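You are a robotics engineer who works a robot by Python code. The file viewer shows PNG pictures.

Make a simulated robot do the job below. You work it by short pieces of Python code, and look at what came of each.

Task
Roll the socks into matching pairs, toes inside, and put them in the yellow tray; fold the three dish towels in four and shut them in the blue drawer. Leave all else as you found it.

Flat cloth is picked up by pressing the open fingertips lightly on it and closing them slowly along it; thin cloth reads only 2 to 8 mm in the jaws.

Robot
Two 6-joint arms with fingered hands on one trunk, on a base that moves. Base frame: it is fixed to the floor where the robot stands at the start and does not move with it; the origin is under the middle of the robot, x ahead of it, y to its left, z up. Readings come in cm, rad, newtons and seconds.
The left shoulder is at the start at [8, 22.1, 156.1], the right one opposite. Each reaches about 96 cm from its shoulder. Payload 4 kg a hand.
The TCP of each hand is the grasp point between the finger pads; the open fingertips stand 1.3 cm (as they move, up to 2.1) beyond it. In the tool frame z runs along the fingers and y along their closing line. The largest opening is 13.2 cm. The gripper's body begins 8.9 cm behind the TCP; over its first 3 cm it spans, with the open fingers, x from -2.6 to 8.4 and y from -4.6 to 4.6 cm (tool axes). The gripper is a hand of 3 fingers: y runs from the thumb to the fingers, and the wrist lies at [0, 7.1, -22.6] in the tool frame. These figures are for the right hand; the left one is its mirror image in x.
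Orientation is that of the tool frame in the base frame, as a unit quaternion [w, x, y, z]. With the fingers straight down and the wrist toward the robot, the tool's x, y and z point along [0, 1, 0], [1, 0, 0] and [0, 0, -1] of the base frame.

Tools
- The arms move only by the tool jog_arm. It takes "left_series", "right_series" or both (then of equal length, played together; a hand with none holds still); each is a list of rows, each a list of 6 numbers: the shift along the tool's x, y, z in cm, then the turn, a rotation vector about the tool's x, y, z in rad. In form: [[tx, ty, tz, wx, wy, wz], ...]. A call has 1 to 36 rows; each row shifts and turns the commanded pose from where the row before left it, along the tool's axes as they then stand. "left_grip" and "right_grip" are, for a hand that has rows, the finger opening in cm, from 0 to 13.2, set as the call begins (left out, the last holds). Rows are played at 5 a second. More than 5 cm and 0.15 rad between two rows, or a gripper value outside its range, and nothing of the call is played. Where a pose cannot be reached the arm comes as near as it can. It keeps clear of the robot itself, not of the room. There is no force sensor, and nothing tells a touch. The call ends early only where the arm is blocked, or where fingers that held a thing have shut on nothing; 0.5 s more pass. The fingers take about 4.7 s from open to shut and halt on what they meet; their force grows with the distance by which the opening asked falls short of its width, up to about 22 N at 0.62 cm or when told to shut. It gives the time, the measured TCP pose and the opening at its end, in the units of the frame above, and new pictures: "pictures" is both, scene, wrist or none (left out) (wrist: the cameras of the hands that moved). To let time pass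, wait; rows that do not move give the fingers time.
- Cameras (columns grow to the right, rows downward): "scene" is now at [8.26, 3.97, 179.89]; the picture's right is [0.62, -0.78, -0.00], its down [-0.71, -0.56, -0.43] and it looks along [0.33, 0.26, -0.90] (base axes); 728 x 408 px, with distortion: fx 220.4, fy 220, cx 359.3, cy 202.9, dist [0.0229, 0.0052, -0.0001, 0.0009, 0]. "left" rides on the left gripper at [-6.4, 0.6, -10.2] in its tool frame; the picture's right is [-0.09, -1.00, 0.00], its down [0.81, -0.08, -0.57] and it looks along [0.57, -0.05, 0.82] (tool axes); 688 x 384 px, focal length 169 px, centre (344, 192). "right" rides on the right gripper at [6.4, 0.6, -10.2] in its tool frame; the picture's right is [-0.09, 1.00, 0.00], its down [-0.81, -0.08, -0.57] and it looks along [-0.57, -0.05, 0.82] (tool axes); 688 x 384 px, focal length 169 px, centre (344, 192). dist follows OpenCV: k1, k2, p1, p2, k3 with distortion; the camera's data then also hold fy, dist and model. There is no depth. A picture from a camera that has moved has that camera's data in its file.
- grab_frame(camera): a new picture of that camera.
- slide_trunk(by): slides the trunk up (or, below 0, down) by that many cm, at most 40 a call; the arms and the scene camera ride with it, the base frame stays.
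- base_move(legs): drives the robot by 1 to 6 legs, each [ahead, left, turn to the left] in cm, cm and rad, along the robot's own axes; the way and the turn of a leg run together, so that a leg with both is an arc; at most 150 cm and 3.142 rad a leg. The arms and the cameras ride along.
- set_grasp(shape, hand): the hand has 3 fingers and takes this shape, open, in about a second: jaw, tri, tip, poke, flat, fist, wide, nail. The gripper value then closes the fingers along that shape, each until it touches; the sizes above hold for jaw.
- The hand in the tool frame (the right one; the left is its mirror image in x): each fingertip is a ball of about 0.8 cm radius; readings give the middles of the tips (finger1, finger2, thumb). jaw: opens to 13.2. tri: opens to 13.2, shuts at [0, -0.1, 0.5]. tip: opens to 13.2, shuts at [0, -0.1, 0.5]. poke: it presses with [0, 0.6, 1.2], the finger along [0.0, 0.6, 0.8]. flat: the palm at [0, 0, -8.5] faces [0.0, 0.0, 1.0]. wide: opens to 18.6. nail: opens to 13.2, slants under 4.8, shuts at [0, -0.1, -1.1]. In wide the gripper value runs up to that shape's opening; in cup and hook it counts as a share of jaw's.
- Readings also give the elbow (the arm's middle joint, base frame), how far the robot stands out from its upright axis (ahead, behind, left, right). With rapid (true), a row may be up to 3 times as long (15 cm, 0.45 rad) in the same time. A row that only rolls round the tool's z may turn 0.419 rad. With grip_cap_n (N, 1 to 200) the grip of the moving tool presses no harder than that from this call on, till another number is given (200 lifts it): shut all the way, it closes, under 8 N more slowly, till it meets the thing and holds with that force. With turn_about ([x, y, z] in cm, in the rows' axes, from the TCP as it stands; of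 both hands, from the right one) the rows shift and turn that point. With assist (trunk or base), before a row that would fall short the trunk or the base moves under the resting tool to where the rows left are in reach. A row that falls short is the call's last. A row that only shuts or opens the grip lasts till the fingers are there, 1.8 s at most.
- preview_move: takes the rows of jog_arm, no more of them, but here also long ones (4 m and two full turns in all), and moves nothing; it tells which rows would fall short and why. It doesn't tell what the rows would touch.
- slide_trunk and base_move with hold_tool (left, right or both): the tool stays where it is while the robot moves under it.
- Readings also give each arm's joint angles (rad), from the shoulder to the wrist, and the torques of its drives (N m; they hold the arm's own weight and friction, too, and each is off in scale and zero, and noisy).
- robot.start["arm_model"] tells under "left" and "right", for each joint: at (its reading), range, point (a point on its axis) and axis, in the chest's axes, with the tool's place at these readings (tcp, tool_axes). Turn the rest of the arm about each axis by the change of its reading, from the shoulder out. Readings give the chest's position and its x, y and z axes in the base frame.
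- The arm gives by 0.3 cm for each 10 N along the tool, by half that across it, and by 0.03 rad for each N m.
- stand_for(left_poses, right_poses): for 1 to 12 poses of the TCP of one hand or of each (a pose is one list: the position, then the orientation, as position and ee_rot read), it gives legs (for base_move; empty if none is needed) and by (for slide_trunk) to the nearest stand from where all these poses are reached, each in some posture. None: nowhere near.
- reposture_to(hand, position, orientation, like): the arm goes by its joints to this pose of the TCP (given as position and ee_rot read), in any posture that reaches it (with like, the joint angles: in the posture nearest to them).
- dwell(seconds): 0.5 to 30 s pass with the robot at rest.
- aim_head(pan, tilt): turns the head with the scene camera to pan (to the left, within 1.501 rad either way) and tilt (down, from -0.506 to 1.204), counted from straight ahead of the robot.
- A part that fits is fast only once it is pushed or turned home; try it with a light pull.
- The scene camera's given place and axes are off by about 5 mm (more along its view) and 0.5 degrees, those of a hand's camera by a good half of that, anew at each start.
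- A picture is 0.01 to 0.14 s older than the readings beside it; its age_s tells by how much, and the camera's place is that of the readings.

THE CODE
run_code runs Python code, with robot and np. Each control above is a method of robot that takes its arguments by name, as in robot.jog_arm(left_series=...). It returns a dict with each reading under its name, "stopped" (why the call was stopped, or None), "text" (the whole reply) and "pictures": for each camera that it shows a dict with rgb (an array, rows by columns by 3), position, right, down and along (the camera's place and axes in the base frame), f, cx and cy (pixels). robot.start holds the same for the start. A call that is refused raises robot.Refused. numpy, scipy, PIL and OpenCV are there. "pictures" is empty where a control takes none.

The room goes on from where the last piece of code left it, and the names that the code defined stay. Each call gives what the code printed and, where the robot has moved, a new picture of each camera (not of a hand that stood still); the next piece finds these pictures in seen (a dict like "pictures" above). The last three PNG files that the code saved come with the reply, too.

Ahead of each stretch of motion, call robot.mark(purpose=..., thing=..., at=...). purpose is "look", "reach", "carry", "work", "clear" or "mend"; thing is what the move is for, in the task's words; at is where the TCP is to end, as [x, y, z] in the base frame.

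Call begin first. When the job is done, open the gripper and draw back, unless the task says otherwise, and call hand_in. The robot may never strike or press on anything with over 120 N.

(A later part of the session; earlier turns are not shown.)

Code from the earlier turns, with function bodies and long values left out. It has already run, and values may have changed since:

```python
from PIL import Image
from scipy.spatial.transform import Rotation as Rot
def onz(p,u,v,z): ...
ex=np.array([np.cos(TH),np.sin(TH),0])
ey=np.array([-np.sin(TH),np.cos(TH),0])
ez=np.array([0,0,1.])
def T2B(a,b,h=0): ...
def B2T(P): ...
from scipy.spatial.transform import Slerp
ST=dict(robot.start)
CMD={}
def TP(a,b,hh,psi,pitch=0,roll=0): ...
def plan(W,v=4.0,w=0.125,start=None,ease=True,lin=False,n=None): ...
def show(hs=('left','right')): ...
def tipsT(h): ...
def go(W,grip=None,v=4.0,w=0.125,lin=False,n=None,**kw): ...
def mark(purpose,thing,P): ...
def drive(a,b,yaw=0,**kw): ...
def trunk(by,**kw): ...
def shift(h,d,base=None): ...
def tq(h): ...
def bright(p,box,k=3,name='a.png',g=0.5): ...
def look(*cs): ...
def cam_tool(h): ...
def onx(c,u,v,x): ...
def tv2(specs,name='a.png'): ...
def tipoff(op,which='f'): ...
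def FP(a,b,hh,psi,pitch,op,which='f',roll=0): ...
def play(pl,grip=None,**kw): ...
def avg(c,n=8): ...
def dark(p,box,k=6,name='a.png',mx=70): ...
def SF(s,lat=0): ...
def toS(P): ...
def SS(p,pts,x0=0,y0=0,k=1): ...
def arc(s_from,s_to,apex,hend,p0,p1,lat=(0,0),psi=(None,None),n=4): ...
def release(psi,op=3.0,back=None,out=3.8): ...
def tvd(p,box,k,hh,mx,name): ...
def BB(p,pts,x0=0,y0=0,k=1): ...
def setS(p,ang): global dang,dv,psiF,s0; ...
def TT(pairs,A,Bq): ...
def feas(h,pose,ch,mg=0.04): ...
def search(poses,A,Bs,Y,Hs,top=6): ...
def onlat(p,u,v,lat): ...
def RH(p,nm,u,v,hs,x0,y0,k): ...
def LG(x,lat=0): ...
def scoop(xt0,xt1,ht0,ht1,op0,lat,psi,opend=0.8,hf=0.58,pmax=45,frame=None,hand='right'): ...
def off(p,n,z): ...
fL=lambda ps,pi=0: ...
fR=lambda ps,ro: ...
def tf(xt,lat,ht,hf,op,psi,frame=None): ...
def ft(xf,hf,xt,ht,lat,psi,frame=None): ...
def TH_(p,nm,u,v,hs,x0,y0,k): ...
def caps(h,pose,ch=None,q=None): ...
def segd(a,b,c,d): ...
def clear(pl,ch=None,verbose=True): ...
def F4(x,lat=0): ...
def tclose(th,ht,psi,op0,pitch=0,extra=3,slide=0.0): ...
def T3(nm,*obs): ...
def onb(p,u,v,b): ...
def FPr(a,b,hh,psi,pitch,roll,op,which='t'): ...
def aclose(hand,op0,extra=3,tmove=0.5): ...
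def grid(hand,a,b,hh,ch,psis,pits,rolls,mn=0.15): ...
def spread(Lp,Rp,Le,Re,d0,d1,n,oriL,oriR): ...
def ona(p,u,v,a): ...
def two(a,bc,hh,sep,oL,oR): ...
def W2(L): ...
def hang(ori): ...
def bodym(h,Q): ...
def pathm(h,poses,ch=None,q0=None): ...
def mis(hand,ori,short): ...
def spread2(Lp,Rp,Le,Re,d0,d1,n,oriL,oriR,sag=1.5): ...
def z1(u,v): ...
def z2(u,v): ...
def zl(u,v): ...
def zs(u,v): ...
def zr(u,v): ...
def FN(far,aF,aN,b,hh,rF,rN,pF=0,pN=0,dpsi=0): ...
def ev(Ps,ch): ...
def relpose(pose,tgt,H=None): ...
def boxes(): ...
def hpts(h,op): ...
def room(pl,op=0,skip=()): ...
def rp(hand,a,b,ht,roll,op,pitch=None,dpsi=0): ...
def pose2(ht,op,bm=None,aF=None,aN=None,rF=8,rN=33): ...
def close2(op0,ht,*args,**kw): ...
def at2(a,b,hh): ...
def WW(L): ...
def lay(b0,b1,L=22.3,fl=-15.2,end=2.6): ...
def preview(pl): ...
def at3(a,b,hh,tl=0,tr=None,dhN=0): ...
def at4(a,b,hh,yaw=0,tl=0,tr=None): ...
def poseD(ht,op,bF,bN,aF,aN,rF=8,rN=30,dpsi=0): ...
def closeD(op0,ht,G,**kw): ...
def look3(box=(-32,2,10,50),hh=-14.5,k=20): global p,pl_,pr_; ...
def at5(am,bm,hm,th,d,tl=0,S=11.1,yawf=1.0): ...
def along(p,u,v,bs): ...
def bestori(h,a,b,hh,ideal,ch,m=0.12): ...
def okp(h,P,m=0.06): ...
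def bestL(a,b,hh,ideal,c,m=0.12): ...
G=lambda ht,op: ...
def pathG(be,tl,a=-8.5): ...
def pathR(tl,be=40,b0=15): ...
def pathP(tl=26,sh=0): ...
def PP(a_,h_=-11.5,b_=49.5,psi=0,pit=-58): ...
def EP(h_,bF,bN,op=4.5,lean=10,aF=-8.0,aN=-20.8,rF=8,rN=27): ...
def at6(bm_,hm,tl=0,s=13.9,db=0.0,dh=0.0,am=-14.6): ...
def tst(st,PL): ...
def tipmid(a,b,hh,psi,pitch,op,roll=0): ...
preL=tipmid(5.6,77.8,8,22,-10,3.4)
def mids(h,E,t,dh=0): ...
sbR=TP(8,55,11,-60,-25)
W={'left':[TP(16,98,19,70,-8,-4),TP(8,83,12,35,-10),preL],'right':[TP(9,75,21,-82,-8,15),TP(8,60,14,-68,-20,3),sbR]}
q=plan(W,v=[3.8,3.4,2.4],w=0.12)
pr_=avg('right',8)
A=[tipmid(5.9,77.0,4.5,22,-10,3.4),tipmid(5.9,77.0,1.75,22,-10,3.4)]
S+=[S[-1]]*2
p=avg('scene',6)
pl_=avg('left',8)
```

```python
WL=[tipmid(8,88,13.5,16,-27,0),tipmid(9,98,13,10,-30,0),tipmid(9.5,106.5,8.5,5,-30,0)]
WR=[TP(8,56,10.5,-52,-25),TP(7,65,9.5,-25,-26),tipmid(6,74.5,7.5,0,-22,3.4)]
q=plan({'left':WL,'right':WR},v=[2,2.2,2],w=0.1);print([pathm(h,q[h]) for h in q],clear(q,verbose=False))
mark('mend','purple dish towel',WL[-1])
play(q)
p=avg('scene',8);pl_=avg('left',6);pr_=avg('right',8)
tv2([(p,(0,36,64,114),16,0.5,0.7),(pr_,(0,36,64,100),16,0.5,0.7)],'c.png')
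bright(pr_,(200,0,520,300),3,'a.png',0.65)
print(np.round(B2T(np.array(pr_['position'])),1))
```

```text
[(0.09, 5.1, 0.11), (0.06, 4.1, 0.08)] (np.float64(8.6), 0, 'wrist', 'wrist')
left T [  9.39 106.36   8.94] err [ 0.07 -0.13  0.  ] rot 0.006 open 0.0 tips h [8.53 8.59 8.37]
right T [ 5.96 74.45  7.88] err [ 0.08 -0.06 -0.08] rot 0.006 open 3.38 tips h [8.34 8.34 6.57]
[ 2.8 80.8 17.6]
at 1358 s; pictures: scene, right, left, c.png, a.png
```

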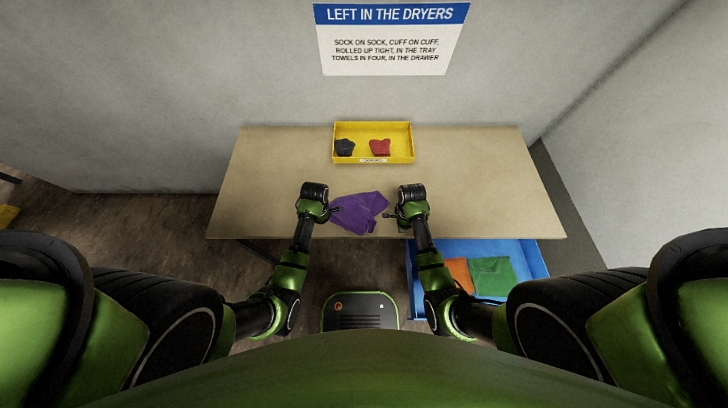

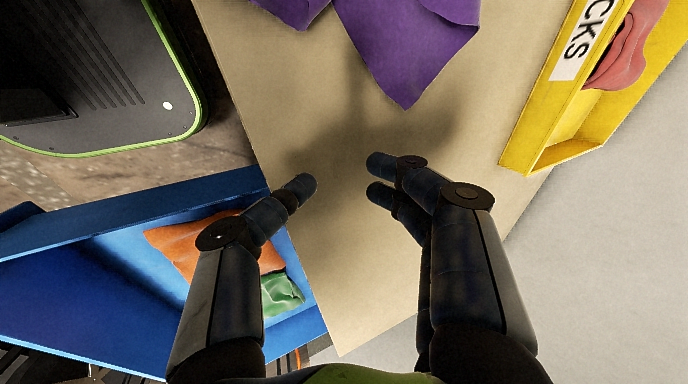

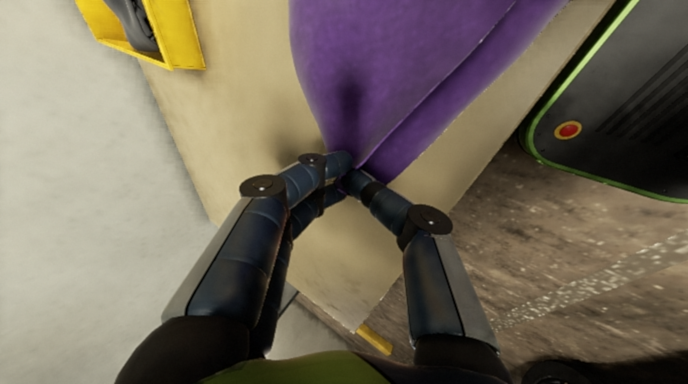

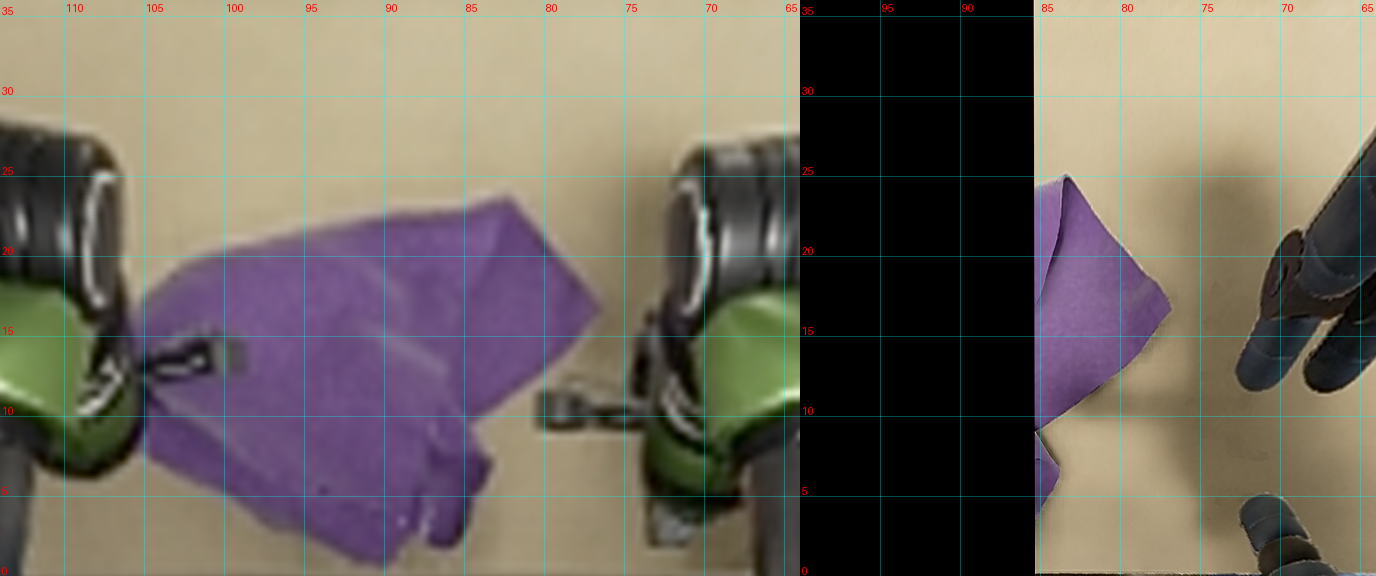

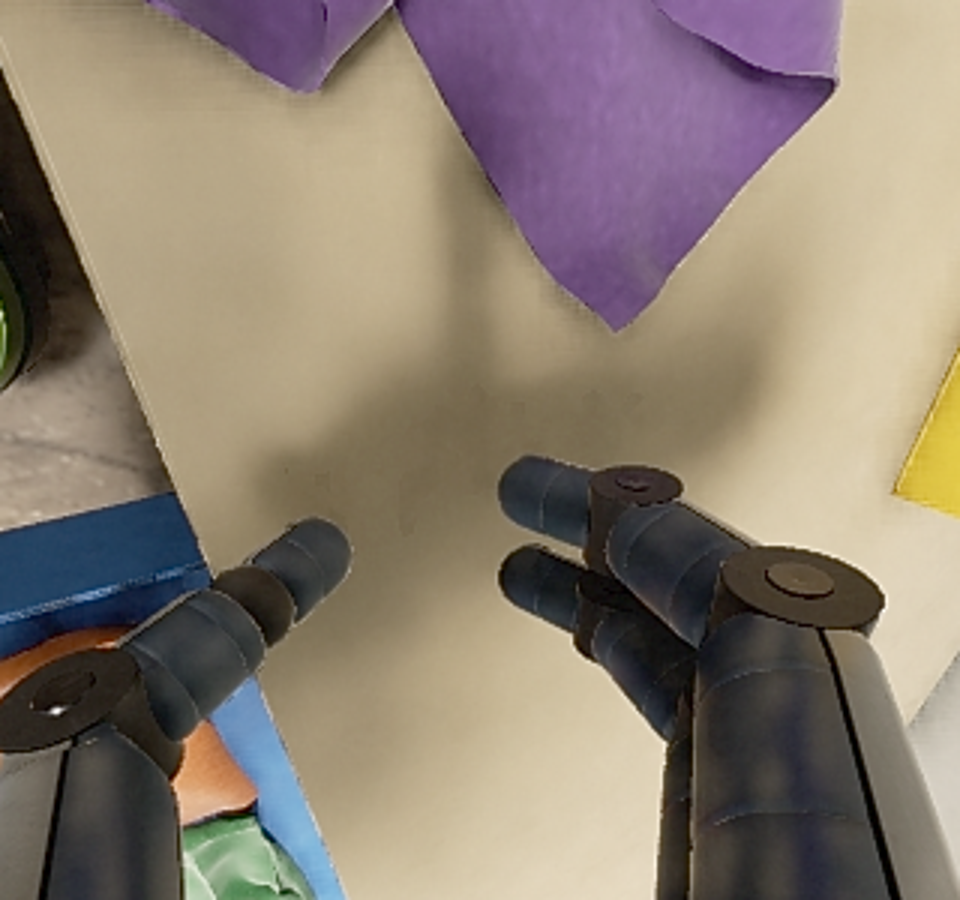

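```python
WL=[tipmid(13,106,17,10,-40,0),tipmid(20,107,22,15,-45,0),tipmid(29,109,19,15,-45,0)]
q=plan({'left':WL},v=[1.8,1.8,1.6],w=0.1);print([pathm(h,q[h]) for h in q])
mark('mend','purple dish towel',WL[-1])
play(q)
p=avg('scene',12);pl_=avg('left',6);pr_=avg('right',6)
tv2([(p,(0,40,68,114),20,0.5,0.7)],'c.png')
bright(pl_,(150,0,560,260),3,'a.png',0.65)
```

```text
[(0.11, 4.8, 0.08)]
left T [ 28.72 108.77  19.33] err [-0.01 -0.15 -0.04] rot 0.003 open 0.0 tips h [19.1  19.14 18.46]
at 1362 s; pictures: scene, left, c.png, a.png
```

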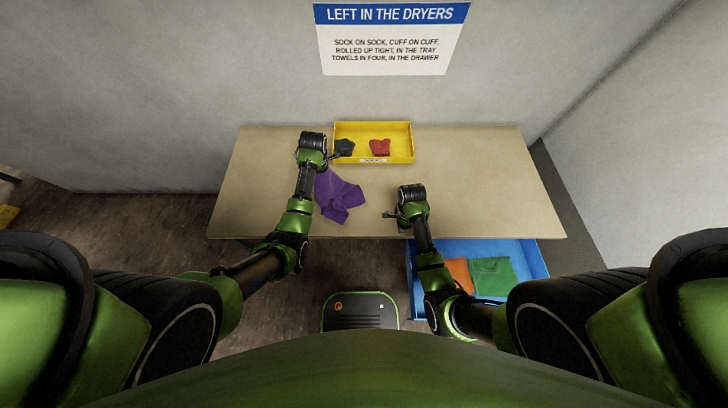

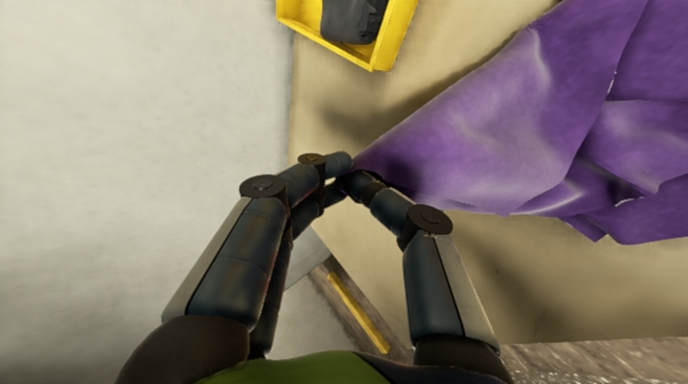

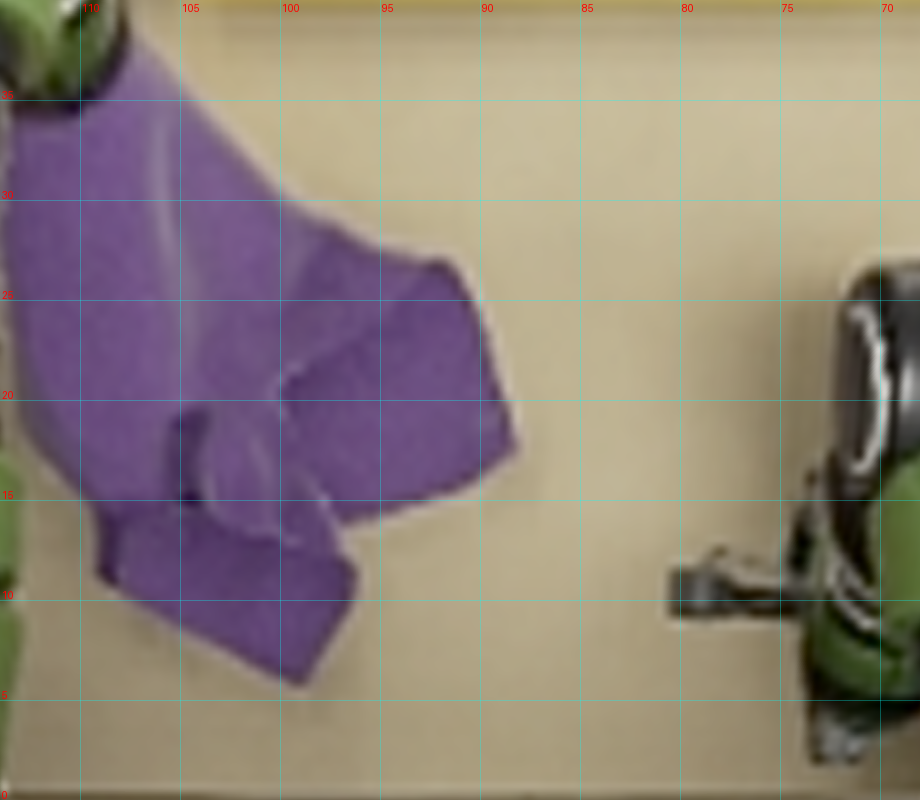

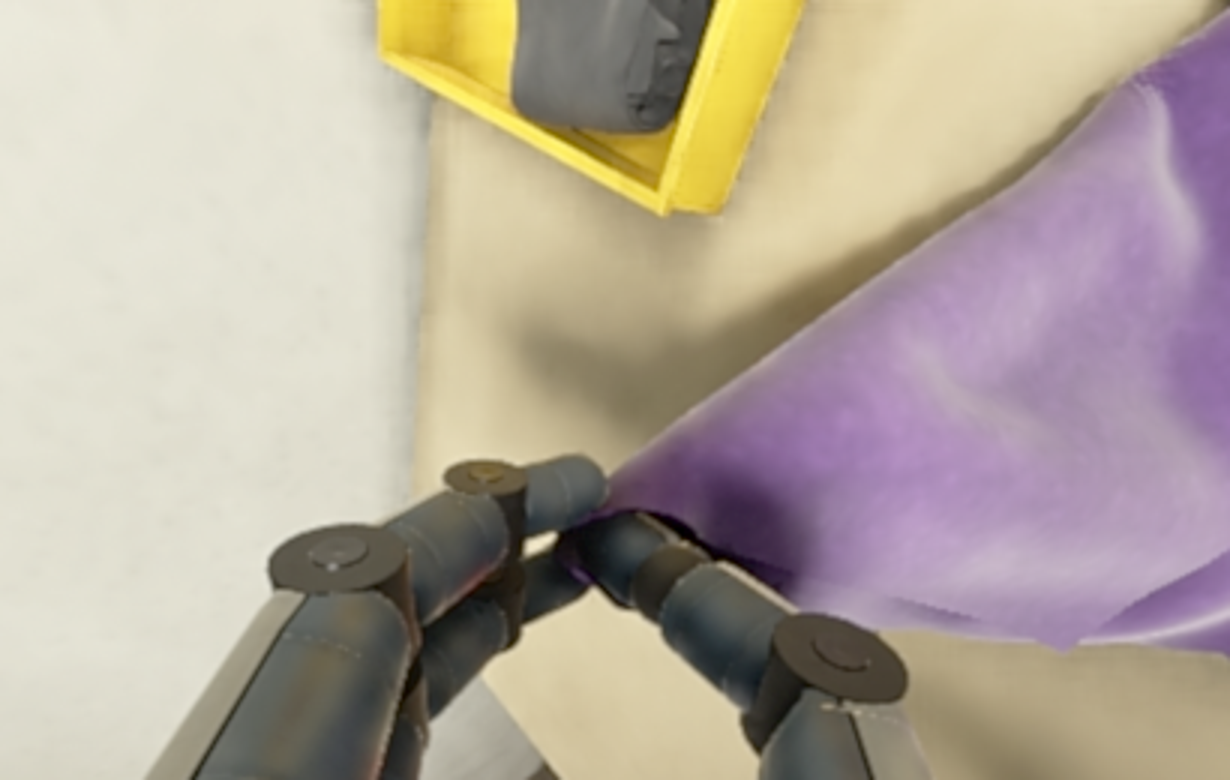

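```python
best=[]
for a_ in (22,28):
 for ps in (0,25,50):
  for pi in (-65,-80,-95):
   for rl in (0,-25):
    WL=[tipmid((29+a_)/2,107,31,(15+ps)/2,(-45+pi)/2-5,0,rl/2),tipmid(a_,104,43,ps,pi,0,rl)]
    q=plan({'left':WL},v=2.2,w=0.1);best.append((pathm('left',q['left']),a_,ps,pi,rl))
best.sort(key=lambda r:-min(r[0][0],0.3)+r[0][2]*0.3-min(r[0][1],3)*0.02);print(best[:6])
_,a_,ps,pi,rl=best[0]
WL=[tipmid((29+a_)/2,107,31,(15+ps)/2,(-45+pi)/2-5,0,rl/2),tipmid(a_,104,43,ps,pi,0,rl)]
mark('mend','purple dish towel',WL[-1])
go({'left':WL},v=2.2,w=0.1)
p=avg('scene',12);pl_=avg('left',6)
bright(p,(270,110,390,230),8,'c.png',0.65)
```

```text
[((0.31, 14.5, 0.08), 28, 25, -80, 0), ((0.33, 12.1, 0.08), 28, 25, -95, 0), ((0.32, 13.9, 0.08), 28, 50, -80, -25), ((0.32, 12.8, 0.09), 28, 0, -80, 0), ((0.32, 12.4, 0.09), 28, 0, -80, -25), ((0.33, 9.3, 0.09), 28, 0, -95, -25)]
left T [ 27.64 103.54  43.1 ] err [ 0.03 -0.27 -0.03] rot 0.007 open 0.0 tips h [43.31 43.18 42.35]
at 1369 s; pictures: scene, left, c.png
```

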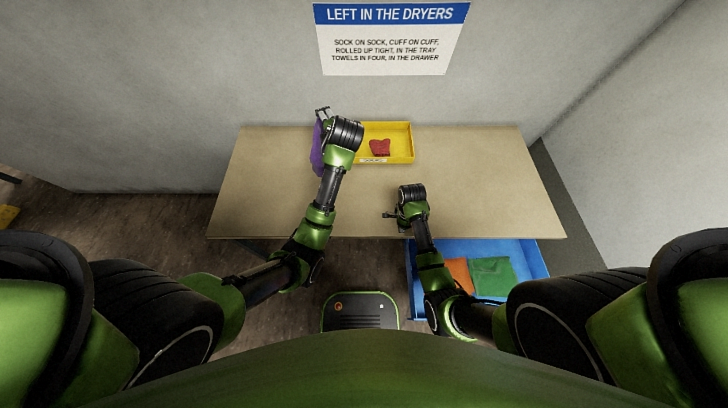

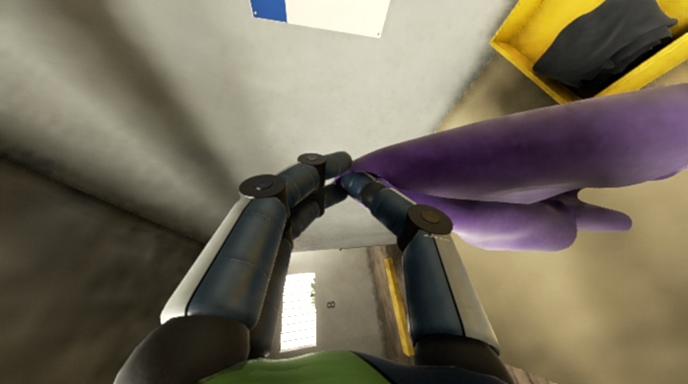

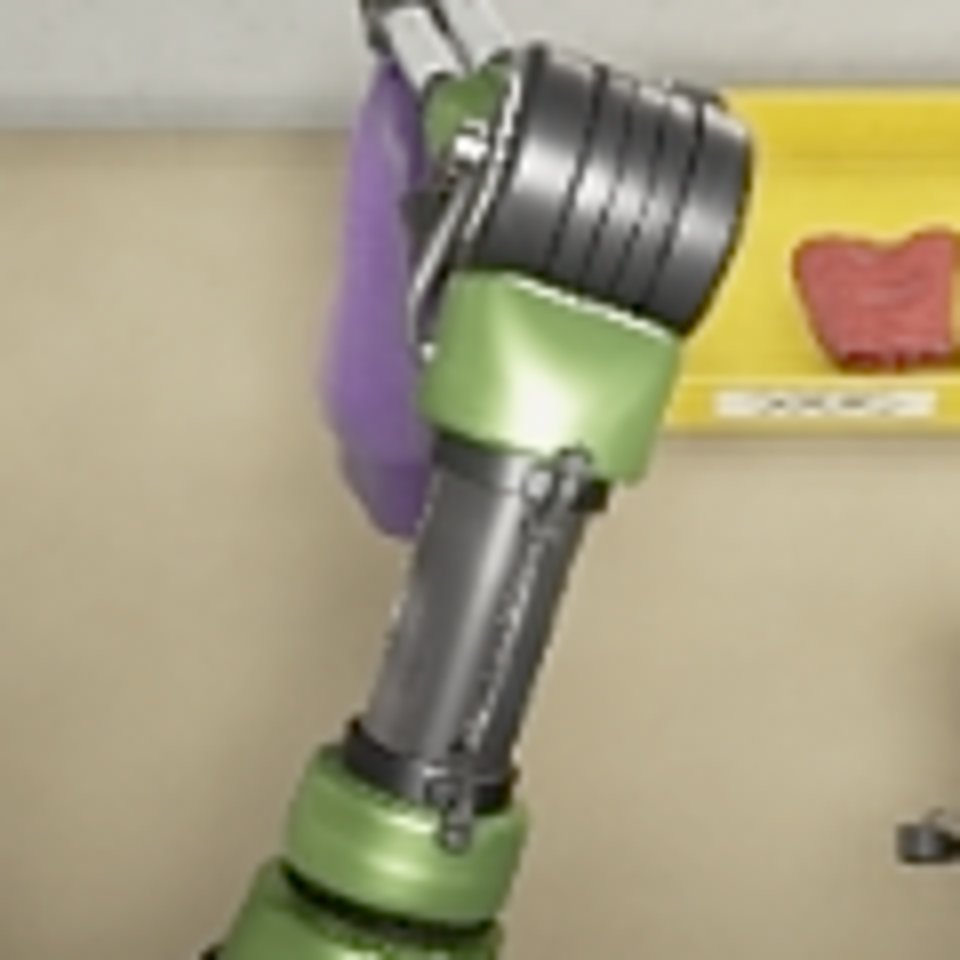

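```python
best=[]
for ps,rl,pi in ((-55,65,0),(-45,55,-10),(-60,55,0),(-50,70,-10),(-40,60,-20)):
  for h_ in (16,20):
    E=TP(13,91,h_,ps,pi,rl)
    WR=[mids('right',E,0.5,1),E];q=plan({'right':WR},v=3,w=0.125);best.append((pathm('right',q['right']),clear(q,verbose=False)[0],ps,rl,pi,h_))
best.sort(key=lambda r:-min(r[0][0],0.3));print(best)
_,_,ps,rl,pi,h_=best[0];E=TP(13,91,h_,ps,pi,rl)
mark('mend','purple dish towel',E)
go({'right':[mids('right',E,0.5,1),E]},v=3,w=0.125)
pr_=avg('right',8);p=avg('scene',8)
bright(pr_,(180,0,520,260),4,'a.png',0.55)
```

```text
[((0.07, 3.2, 0.12), np.float64(16.2), -50, 70, -10, 16), ((0.07, 3.4, 0.1), np.float64(14.8), -40, 60, -20, 16), ((0.06, 3.2, 0.12), np.float64(15.5), -55, 65, 0, 16), ((0.06, 3.2, 0.12), np.float64(11.9), -55, 65, 0, 20), ((0.06, 4.1, 0.11), np.float64(13.8), -45, 55, -10, 16), ((0.06, 3.1, 0.12), np.float64(13.9), -60, 55, 0, 16), ((0.06, 3.1, 0.12), np.float64(10.2), -60, 55, 0, 20), ((0.06, 3.2, 0.11), np.float64(12.6), -50, 70, -10, 20), ((0.06, 3.3, 0.1), np.float64(11.1), -40, 60, -20, 20), ((0.05, 4.0, 0.12), np.float64(10.1), -45, 55, -10, 20)]
right T [13.05 90.85 15.95] err [ 0.03 -0.16 -0.05] rot 0.007 open 3.38 tips h [17.31 15.17 15.37]
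at 1372 s; pictures: scene, right, a.png
```

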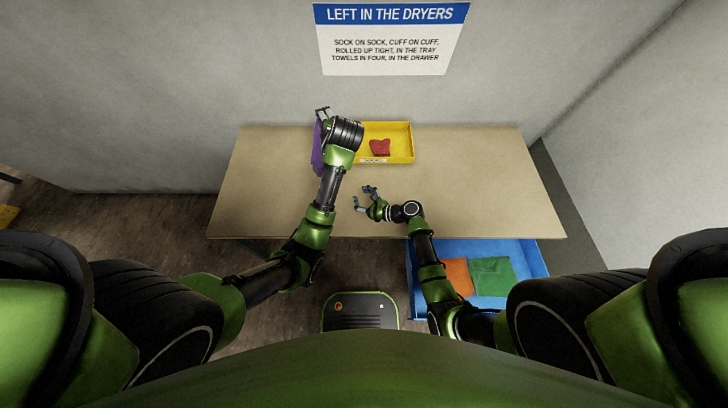

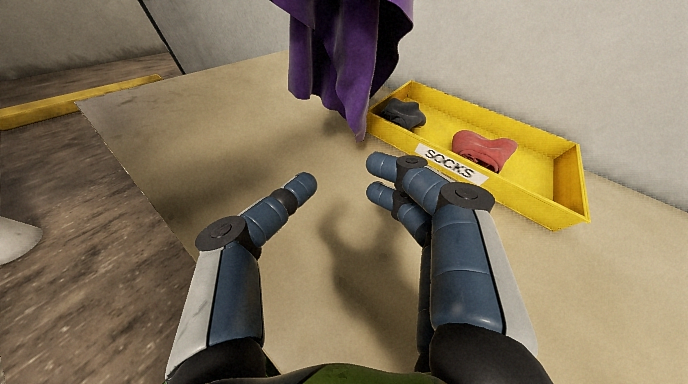

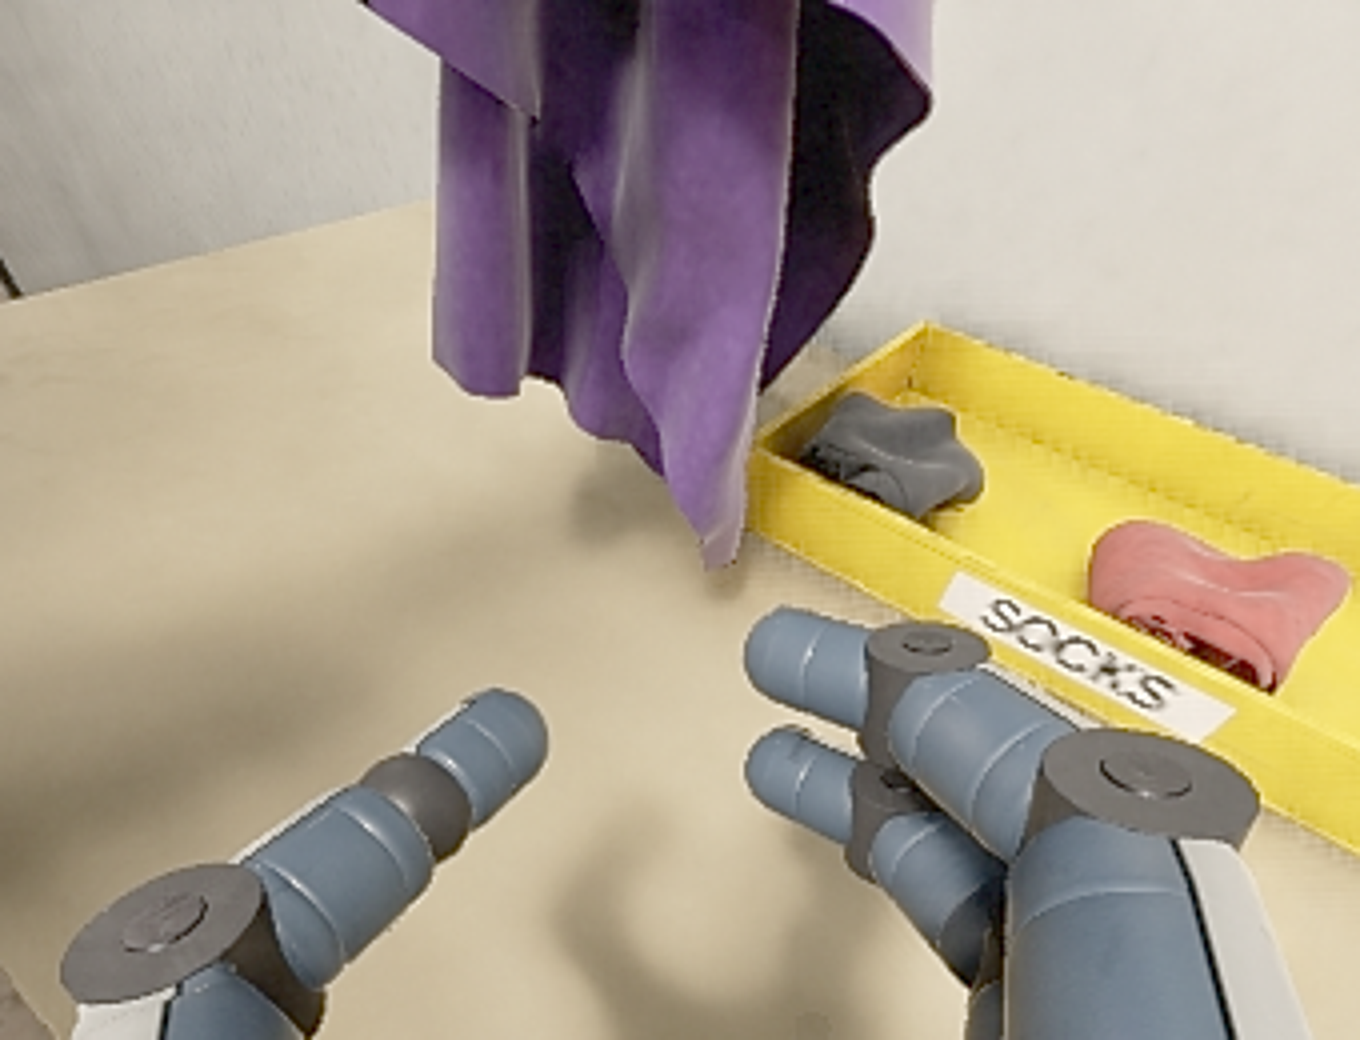

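```python
pl_=avg('left',8)
H0=B2T(CMD['left'][0])
for nm,(u,v) in dict(flute=(299,97),fl_left=(289,88),corner=(361,141),c2=(314,30)).items():
    print(nm,[ (np.round(onz(pr_,u,v,h_),1).tolist(),round(float(np.linalg.norm(np.array(onz(pr_,u,v,h_))-H0)),1)) for h_ in ((8,10,12,14) if nm[0]=='f' else (1,3,5) if nm=='corner' else (19,20,21))])
bright(pl_,(400,60,688,290),4,'a.png',0.55);bright(p,(295,130,345,190),14,'b.png',0.55)
print(np.round(B2T(np.array(pr_['position'])),1),np.round(B2T(np.array(pl_['position'])),1))
```

```text
flute [([218.9, 217.0, 8.0], 225.1), ([215.9, 214.2, 10.0], 220.8), ([212.9, 211.3, 12.0], 216.5), ([209.9, 208.4, 14.0], 212.2)]
fl_left [([227.9, 240.1, 8.0], 244.9), ([224.7, 236.8, 10.0], 240.1), ([221.5, 233.5, 12.0], 235.4), ([218.4, 230.1, 14.0], 230.7)]
corner [([201.5, 124.6, 1.0], 180.2), ([199.1, 123.6, 3.0], 177.2), ([196.6, 122.7, 5.0], 174.3)]
c2 [([418.3, 346.1, 19.0], 460.4), ([414.3, 343.1, 20.0], 455.4), ([410.4, 340.0, 21.0], 450.4)]
[ 6.8 86.8 25.4] [21.3 93.5 45.4]
at 1372 s; pictures: a.png, b.png
```

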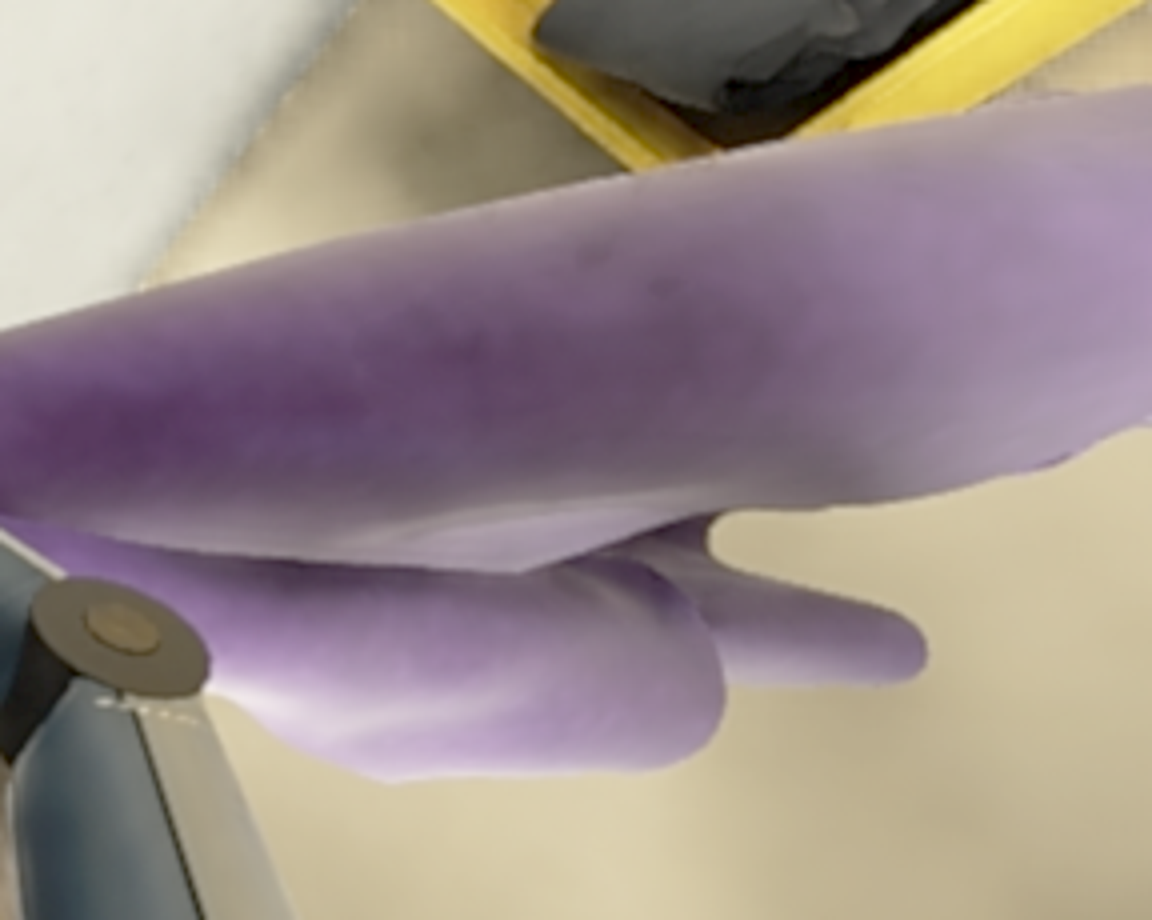

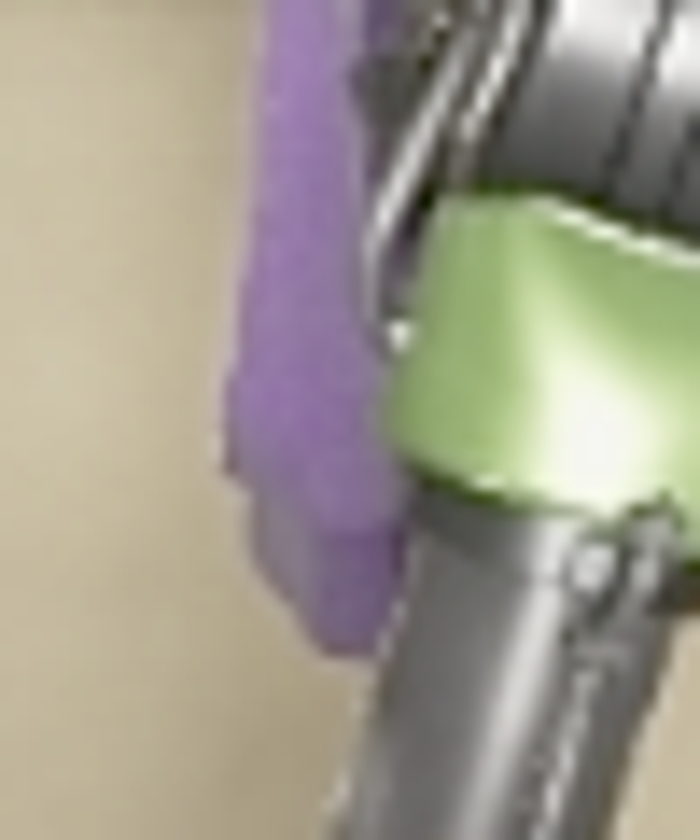

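```python
f1=T3('flute r+l',(pr_,297,97),(pl_,632,223))
f2=T3('flute r+s',(pr_,297,97),(p,320.5,177))
f3=T3('flute l+s',(pl_,632,223),(p,320.5,177))
print(np.linalg.norm(f1-H0),np.linalg.norm(f2-H0))
def rayT(p_,u,v):
    d=np.array(p_['right'])*(u-p_['cx'])/p_['f']+np.array(p_['down'])*(v-p_['cy'])/p_['f']+np.array(p_['along']);d/=np.linalg.norm(d)
    return B2T(np.array(p_['position'])),np.array([d@ex,d@ey,d@ez])
for nm,(u,v) in dict(flute=(297,97),corner=(361,141),c2=(314,30),back=(370,97)).items():
    o,d=rayT(pr_,u,v);print(nm,[(np.round(o+d*t,1).tolist(),round(float(np.linalg.norm(o+d*t-H0)),1)) for t in (24,27,30,33,36)])
```

```text
flute r+l [ 23.  106.   13.2] [0.7 0.7]
flute r+s [ 23.8 108.2  12.2] [0.12 0.12]
flute l+s [ 24.  107.4  11. ] [1.12 1.12]
30.39485147693082 31.482393544875173
flute [([20.3, 103.7, 15.0], 29.0), ([22.0, 105.8, 13.7], 30.0), ([23.7, 107.9, 12.4], 31.2), ([25.4, 110.0, 11.1], 32.7), ([27.1, 112.1, 9.8], 34.4)]
corner [([23.8, 95.8, 11.0], 33.3), ([25.9, 96.9, 9.2], 34.7), ([28.0, 98.0, 7.4], 36.2), ([30.1, 99.2, 5.6], 37.9), ([32.2, 100.3, 3.8], 39.8)]
c2 [([23.5, 103.4, 20.7], 22.8), ([25.5, 105.5, 20.1], 23.2), ([27.6, 107.6, 19.5], 23.9), ([29.7, 109.7, 18.9], 25.0), ([31.8, 111.7, 18.3], 26.4)]
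back [([26.1, 97.0, 15.5], 28.5), ([28.6, 98.3, 14.3], 29.4), ([31.0, 99.6, 13.1], 30.5), ([33.4, 100.9, 11.8], 32.0), ([35.8, 102.1, 10.6], 33.6)]
at 1372 s; pictures: none, as the robot has not moved
```

```python
best=[]
for ps,rl,pi in ((-75,70,0),(-70,60,0),(-60,65,-5),(-80,60,0),(-85,70,5)):
    E=tipmid(24.3,107.8,13.8,ps,pi,4.5,rl);P=(E[0]-E[1][:,2]*6.5*np.array([1,1,0.3]),E[1])
    q=plan({'right':[mids('right',P,0.55),P,E]},v=2.5,w=0.125);best.append((pathm('right',q['right']),clear(q,verbose=False)[0],ps,rl,pi))
print(best);best.sort(key=lambda r:-min(r[0][0],0.25)-min(r[1],3)*0.03)
_,_,ps,rl,pi=best[0];E=tipmid(24.3,107.8,13.8,ps,pi,4.5,rl);P=(E[0]-E[1][:,2]*6.5*np.array([1,1,0.3]),E[1])
mark('mend','purple dish towel',E)
go({'right':[mids('right',P,0.55),P]},v=2.5,w=0.125,grip={'right':4.5})
pr2=avg('right',8);p=avg('scene',8)
bright(pr2,(200,0,500,260),4,'a.png',0.5)
```

```text
[((0.85, 3.0, 0.15), np.float64(11.2), -75, 70, 0), ((0.83, 2.9, 0.12), np.float64(10.5), -70, 60, 0), ((0.82, 3.2, 0.13), np.float64(12.2), -60, 65, -5), ((0.85, 3.1, 0.24), np.float64(8.6), -80, 60, 0), ((0.53, 2.9, 0.53), np.float64(9.6), -85, 70, 5)]
right T [ 18.02 105.96  14.53] err [ 0.03 -0.1  -0.1 ] rot 0.003 open 4.52 tips h [15.45 13.23 14.33]
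at 1374 s; pictures: scene, right, a.png
```

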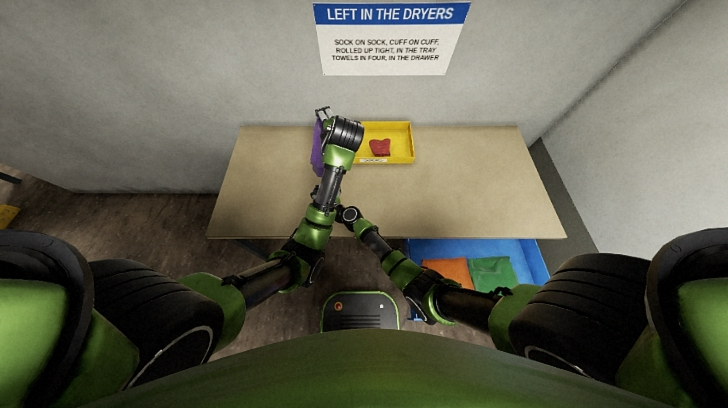

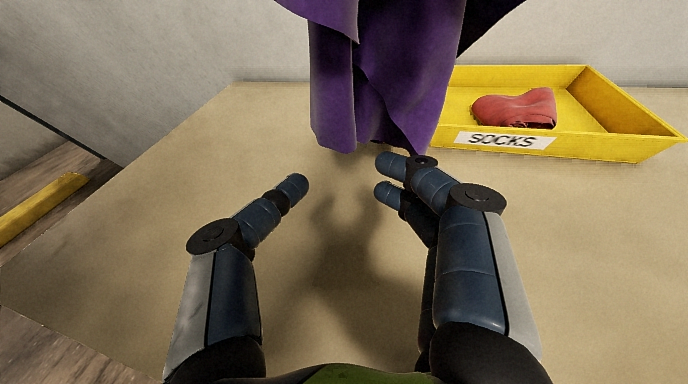

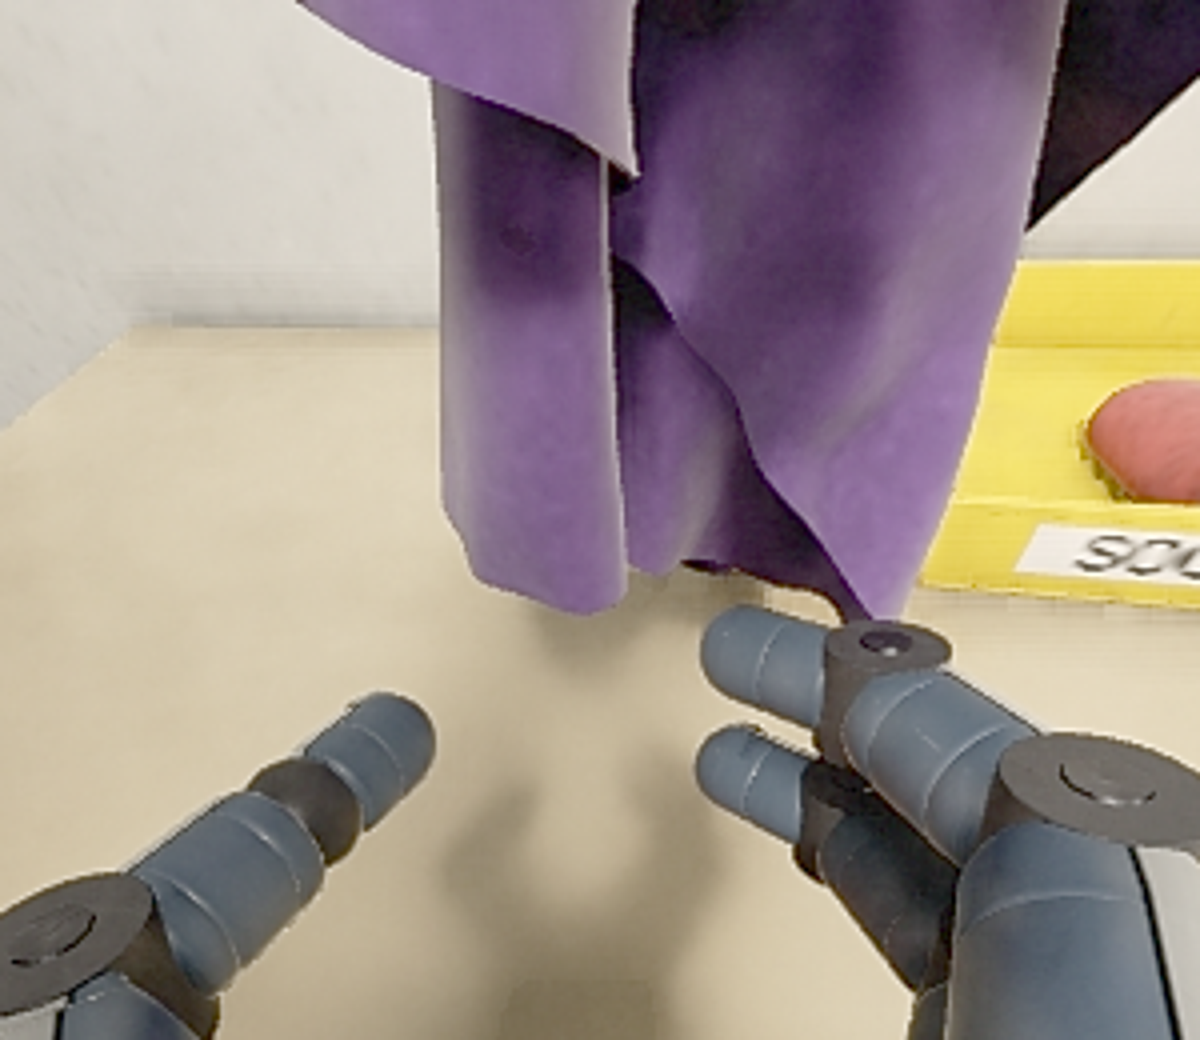

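```python
n1=T3('near',(pr_,304,98),(pr2,348,153));l1=T3('left',(pr_,288.5,89),(pr2,311,125));m1=T3('mid',(pr_,297,98),(pr2,320,145))
print([round(float(np.linalg.norm(x-H0)),1) for x in (n1,l1,m1)])
T3('c2',(pr_,314,30),(pr2,359,44));T3('valley',(pr_,319,96),(pr2,364,143))
```

```text
near [ 24.1 107.1  12.2] [0.29 0.29]
left [ 25.8 111.7  12.6] [0.91 0.91]
mid [ 26.7 111.5  10.1] [0.12 0.12]
[31.3, 31.6, 33.9]
c2 [ 26.4 106.3  20. ] [0.11 0.11]
valley [ 25.8 105.7  12.3] [0.39 0.39]
at 1374 s; pictures: none, as the robot has not moved
```

```python
E=tipmid(25.6,108.7,13.4,ps,pi,5.0,rl)
go({'right':[E]},v=1.2,grip={'right':5.0})
S=[tipmid(25.6,108.7,13.4,ps,pi,max(0,5-0.56*k),rl) for k in range(1,10)];S+=[S[-1]]*3
p0=avg('right',3);bright(p0,(220,30,480,260),3,'b.png',0.45)
play({'right':S},grip={'right':0},grip_cap_n=14);print(ST['right_fingertips'])
go({'right':[shift('right',[-5,-1.5,2.5])]},v=1.3)
pr2=avg('right',6);bright(pr2,(180,0,520,280),3,'a.png',0.45)
```

```text
right T [ 25.26 108.52  13.52] err [ 0.07 -0.02 -0.04] rot 0.003 open 4.91 tips h [14.52 12.22 13.41]
right T [ 25.25 108.52  13.5 ] err [ 0.06 -0.02 -0.06] rot 0.003 open 0.0 tips h [14.44 12.14 13.32]
[[1.24, 0.67, 0.64], [-1.19, 0.75, 0.72], [0.06, -0.52, 0.68]]
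right T [ 20.23 106.97  16.06] err [ 0.04 -0.07 -0.  ] rot 0.003 open 0.0 tips h [17.   14.7  15.88]
at 1384 s; pictures: scene, right, b.png, a.png
```

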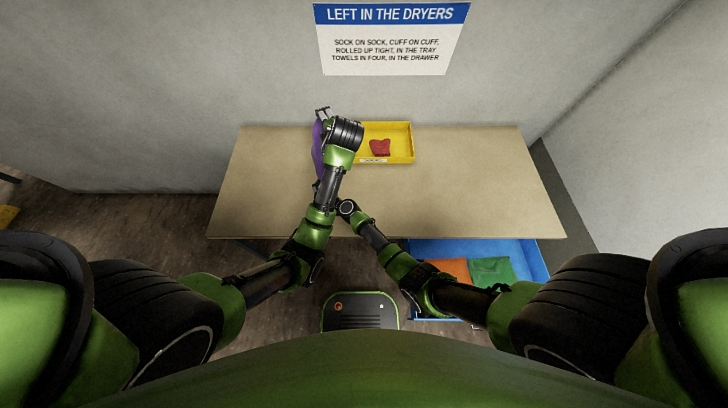

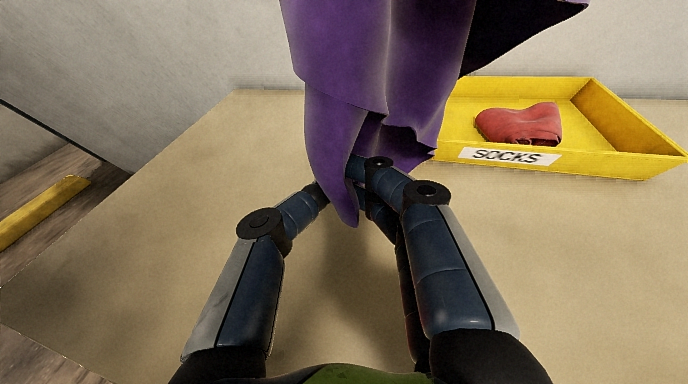

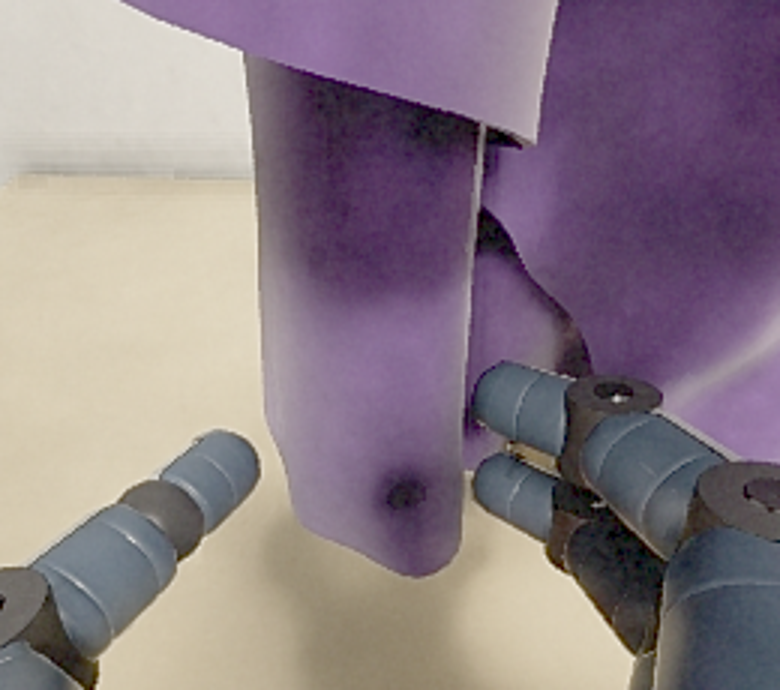

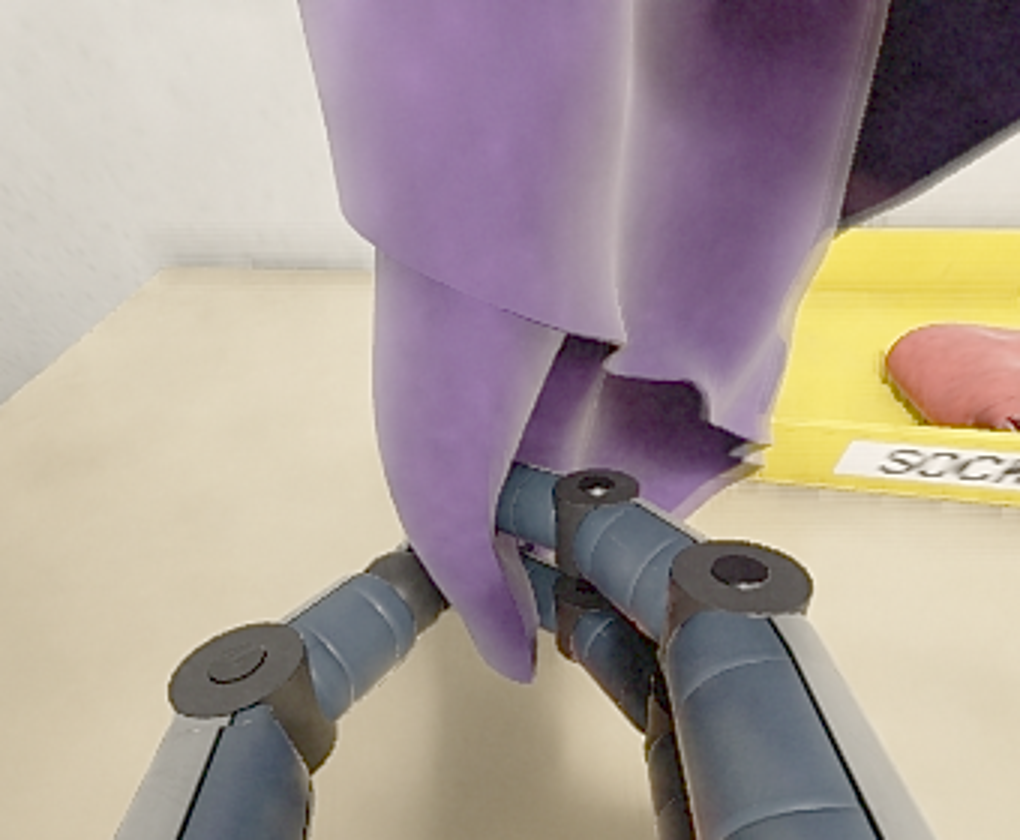

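```python
EL=tipmid(24,108.5,30,8,-58,0);ER=tipmid(24,78.7,30,-8,-58,0)
def orient(h,E,t): return Slerp([0,1],Rot.from_matrix([CMD[h][1],E[1]]))(t).as_matrix()
WL=[(T2B(27,105.5,41.5),orient('left',EL,0.3)),(T2B(25,107.5,35),orient('left',EL,0.7)),EL]
WR=[(T2B(17,96,20),orient('right',ER,0.35)),(T2B(20,84,25),orient('right',ER,0.75)),ER]
q=plan({'left':WL,'right':WR},v=[2.4,2.4,1.6],w=0.11)
print([pathm(h,q[h]) for h in q],clear(q,verbose=False),max(np.linalg.norm(a_[0]-b_[0]) for a_,b_ in zip(q['left'],q['right'])))
mark('mend','purple dish towel',ER)
play(q)
p=avg('scene',12);pl_=avg('left',6);pr_=avg('right',6)
bright(p,(290,120,430,230),8,'c.png',0.6)
Image.fromarray((255*(np.hstack([pl_['rgb'],pr_['rgb']])/255.)**0.6).astype(np.uint8)).save('b.png')
```

```text
[(0.21, 12.0, 0.03), (0.21, 4.4, 0.28)] (np.float64(7.9), 11, 'cam', 'cam') 29.69525084158607
left T [ 23.65 108.21  30.21] err [-0.   -0.24 -0.08] rot 0.007 open 0.0 tips h [30.14 30.04 29.45]
right T [23.62 78.67 30.22] err [-0.02 -0.08 -0.07] rot 0.002 open 0.0 tips h [30.45 30.47 29.53]
at 1389 s; pictures: scene, right, left, c.png, b.png
```

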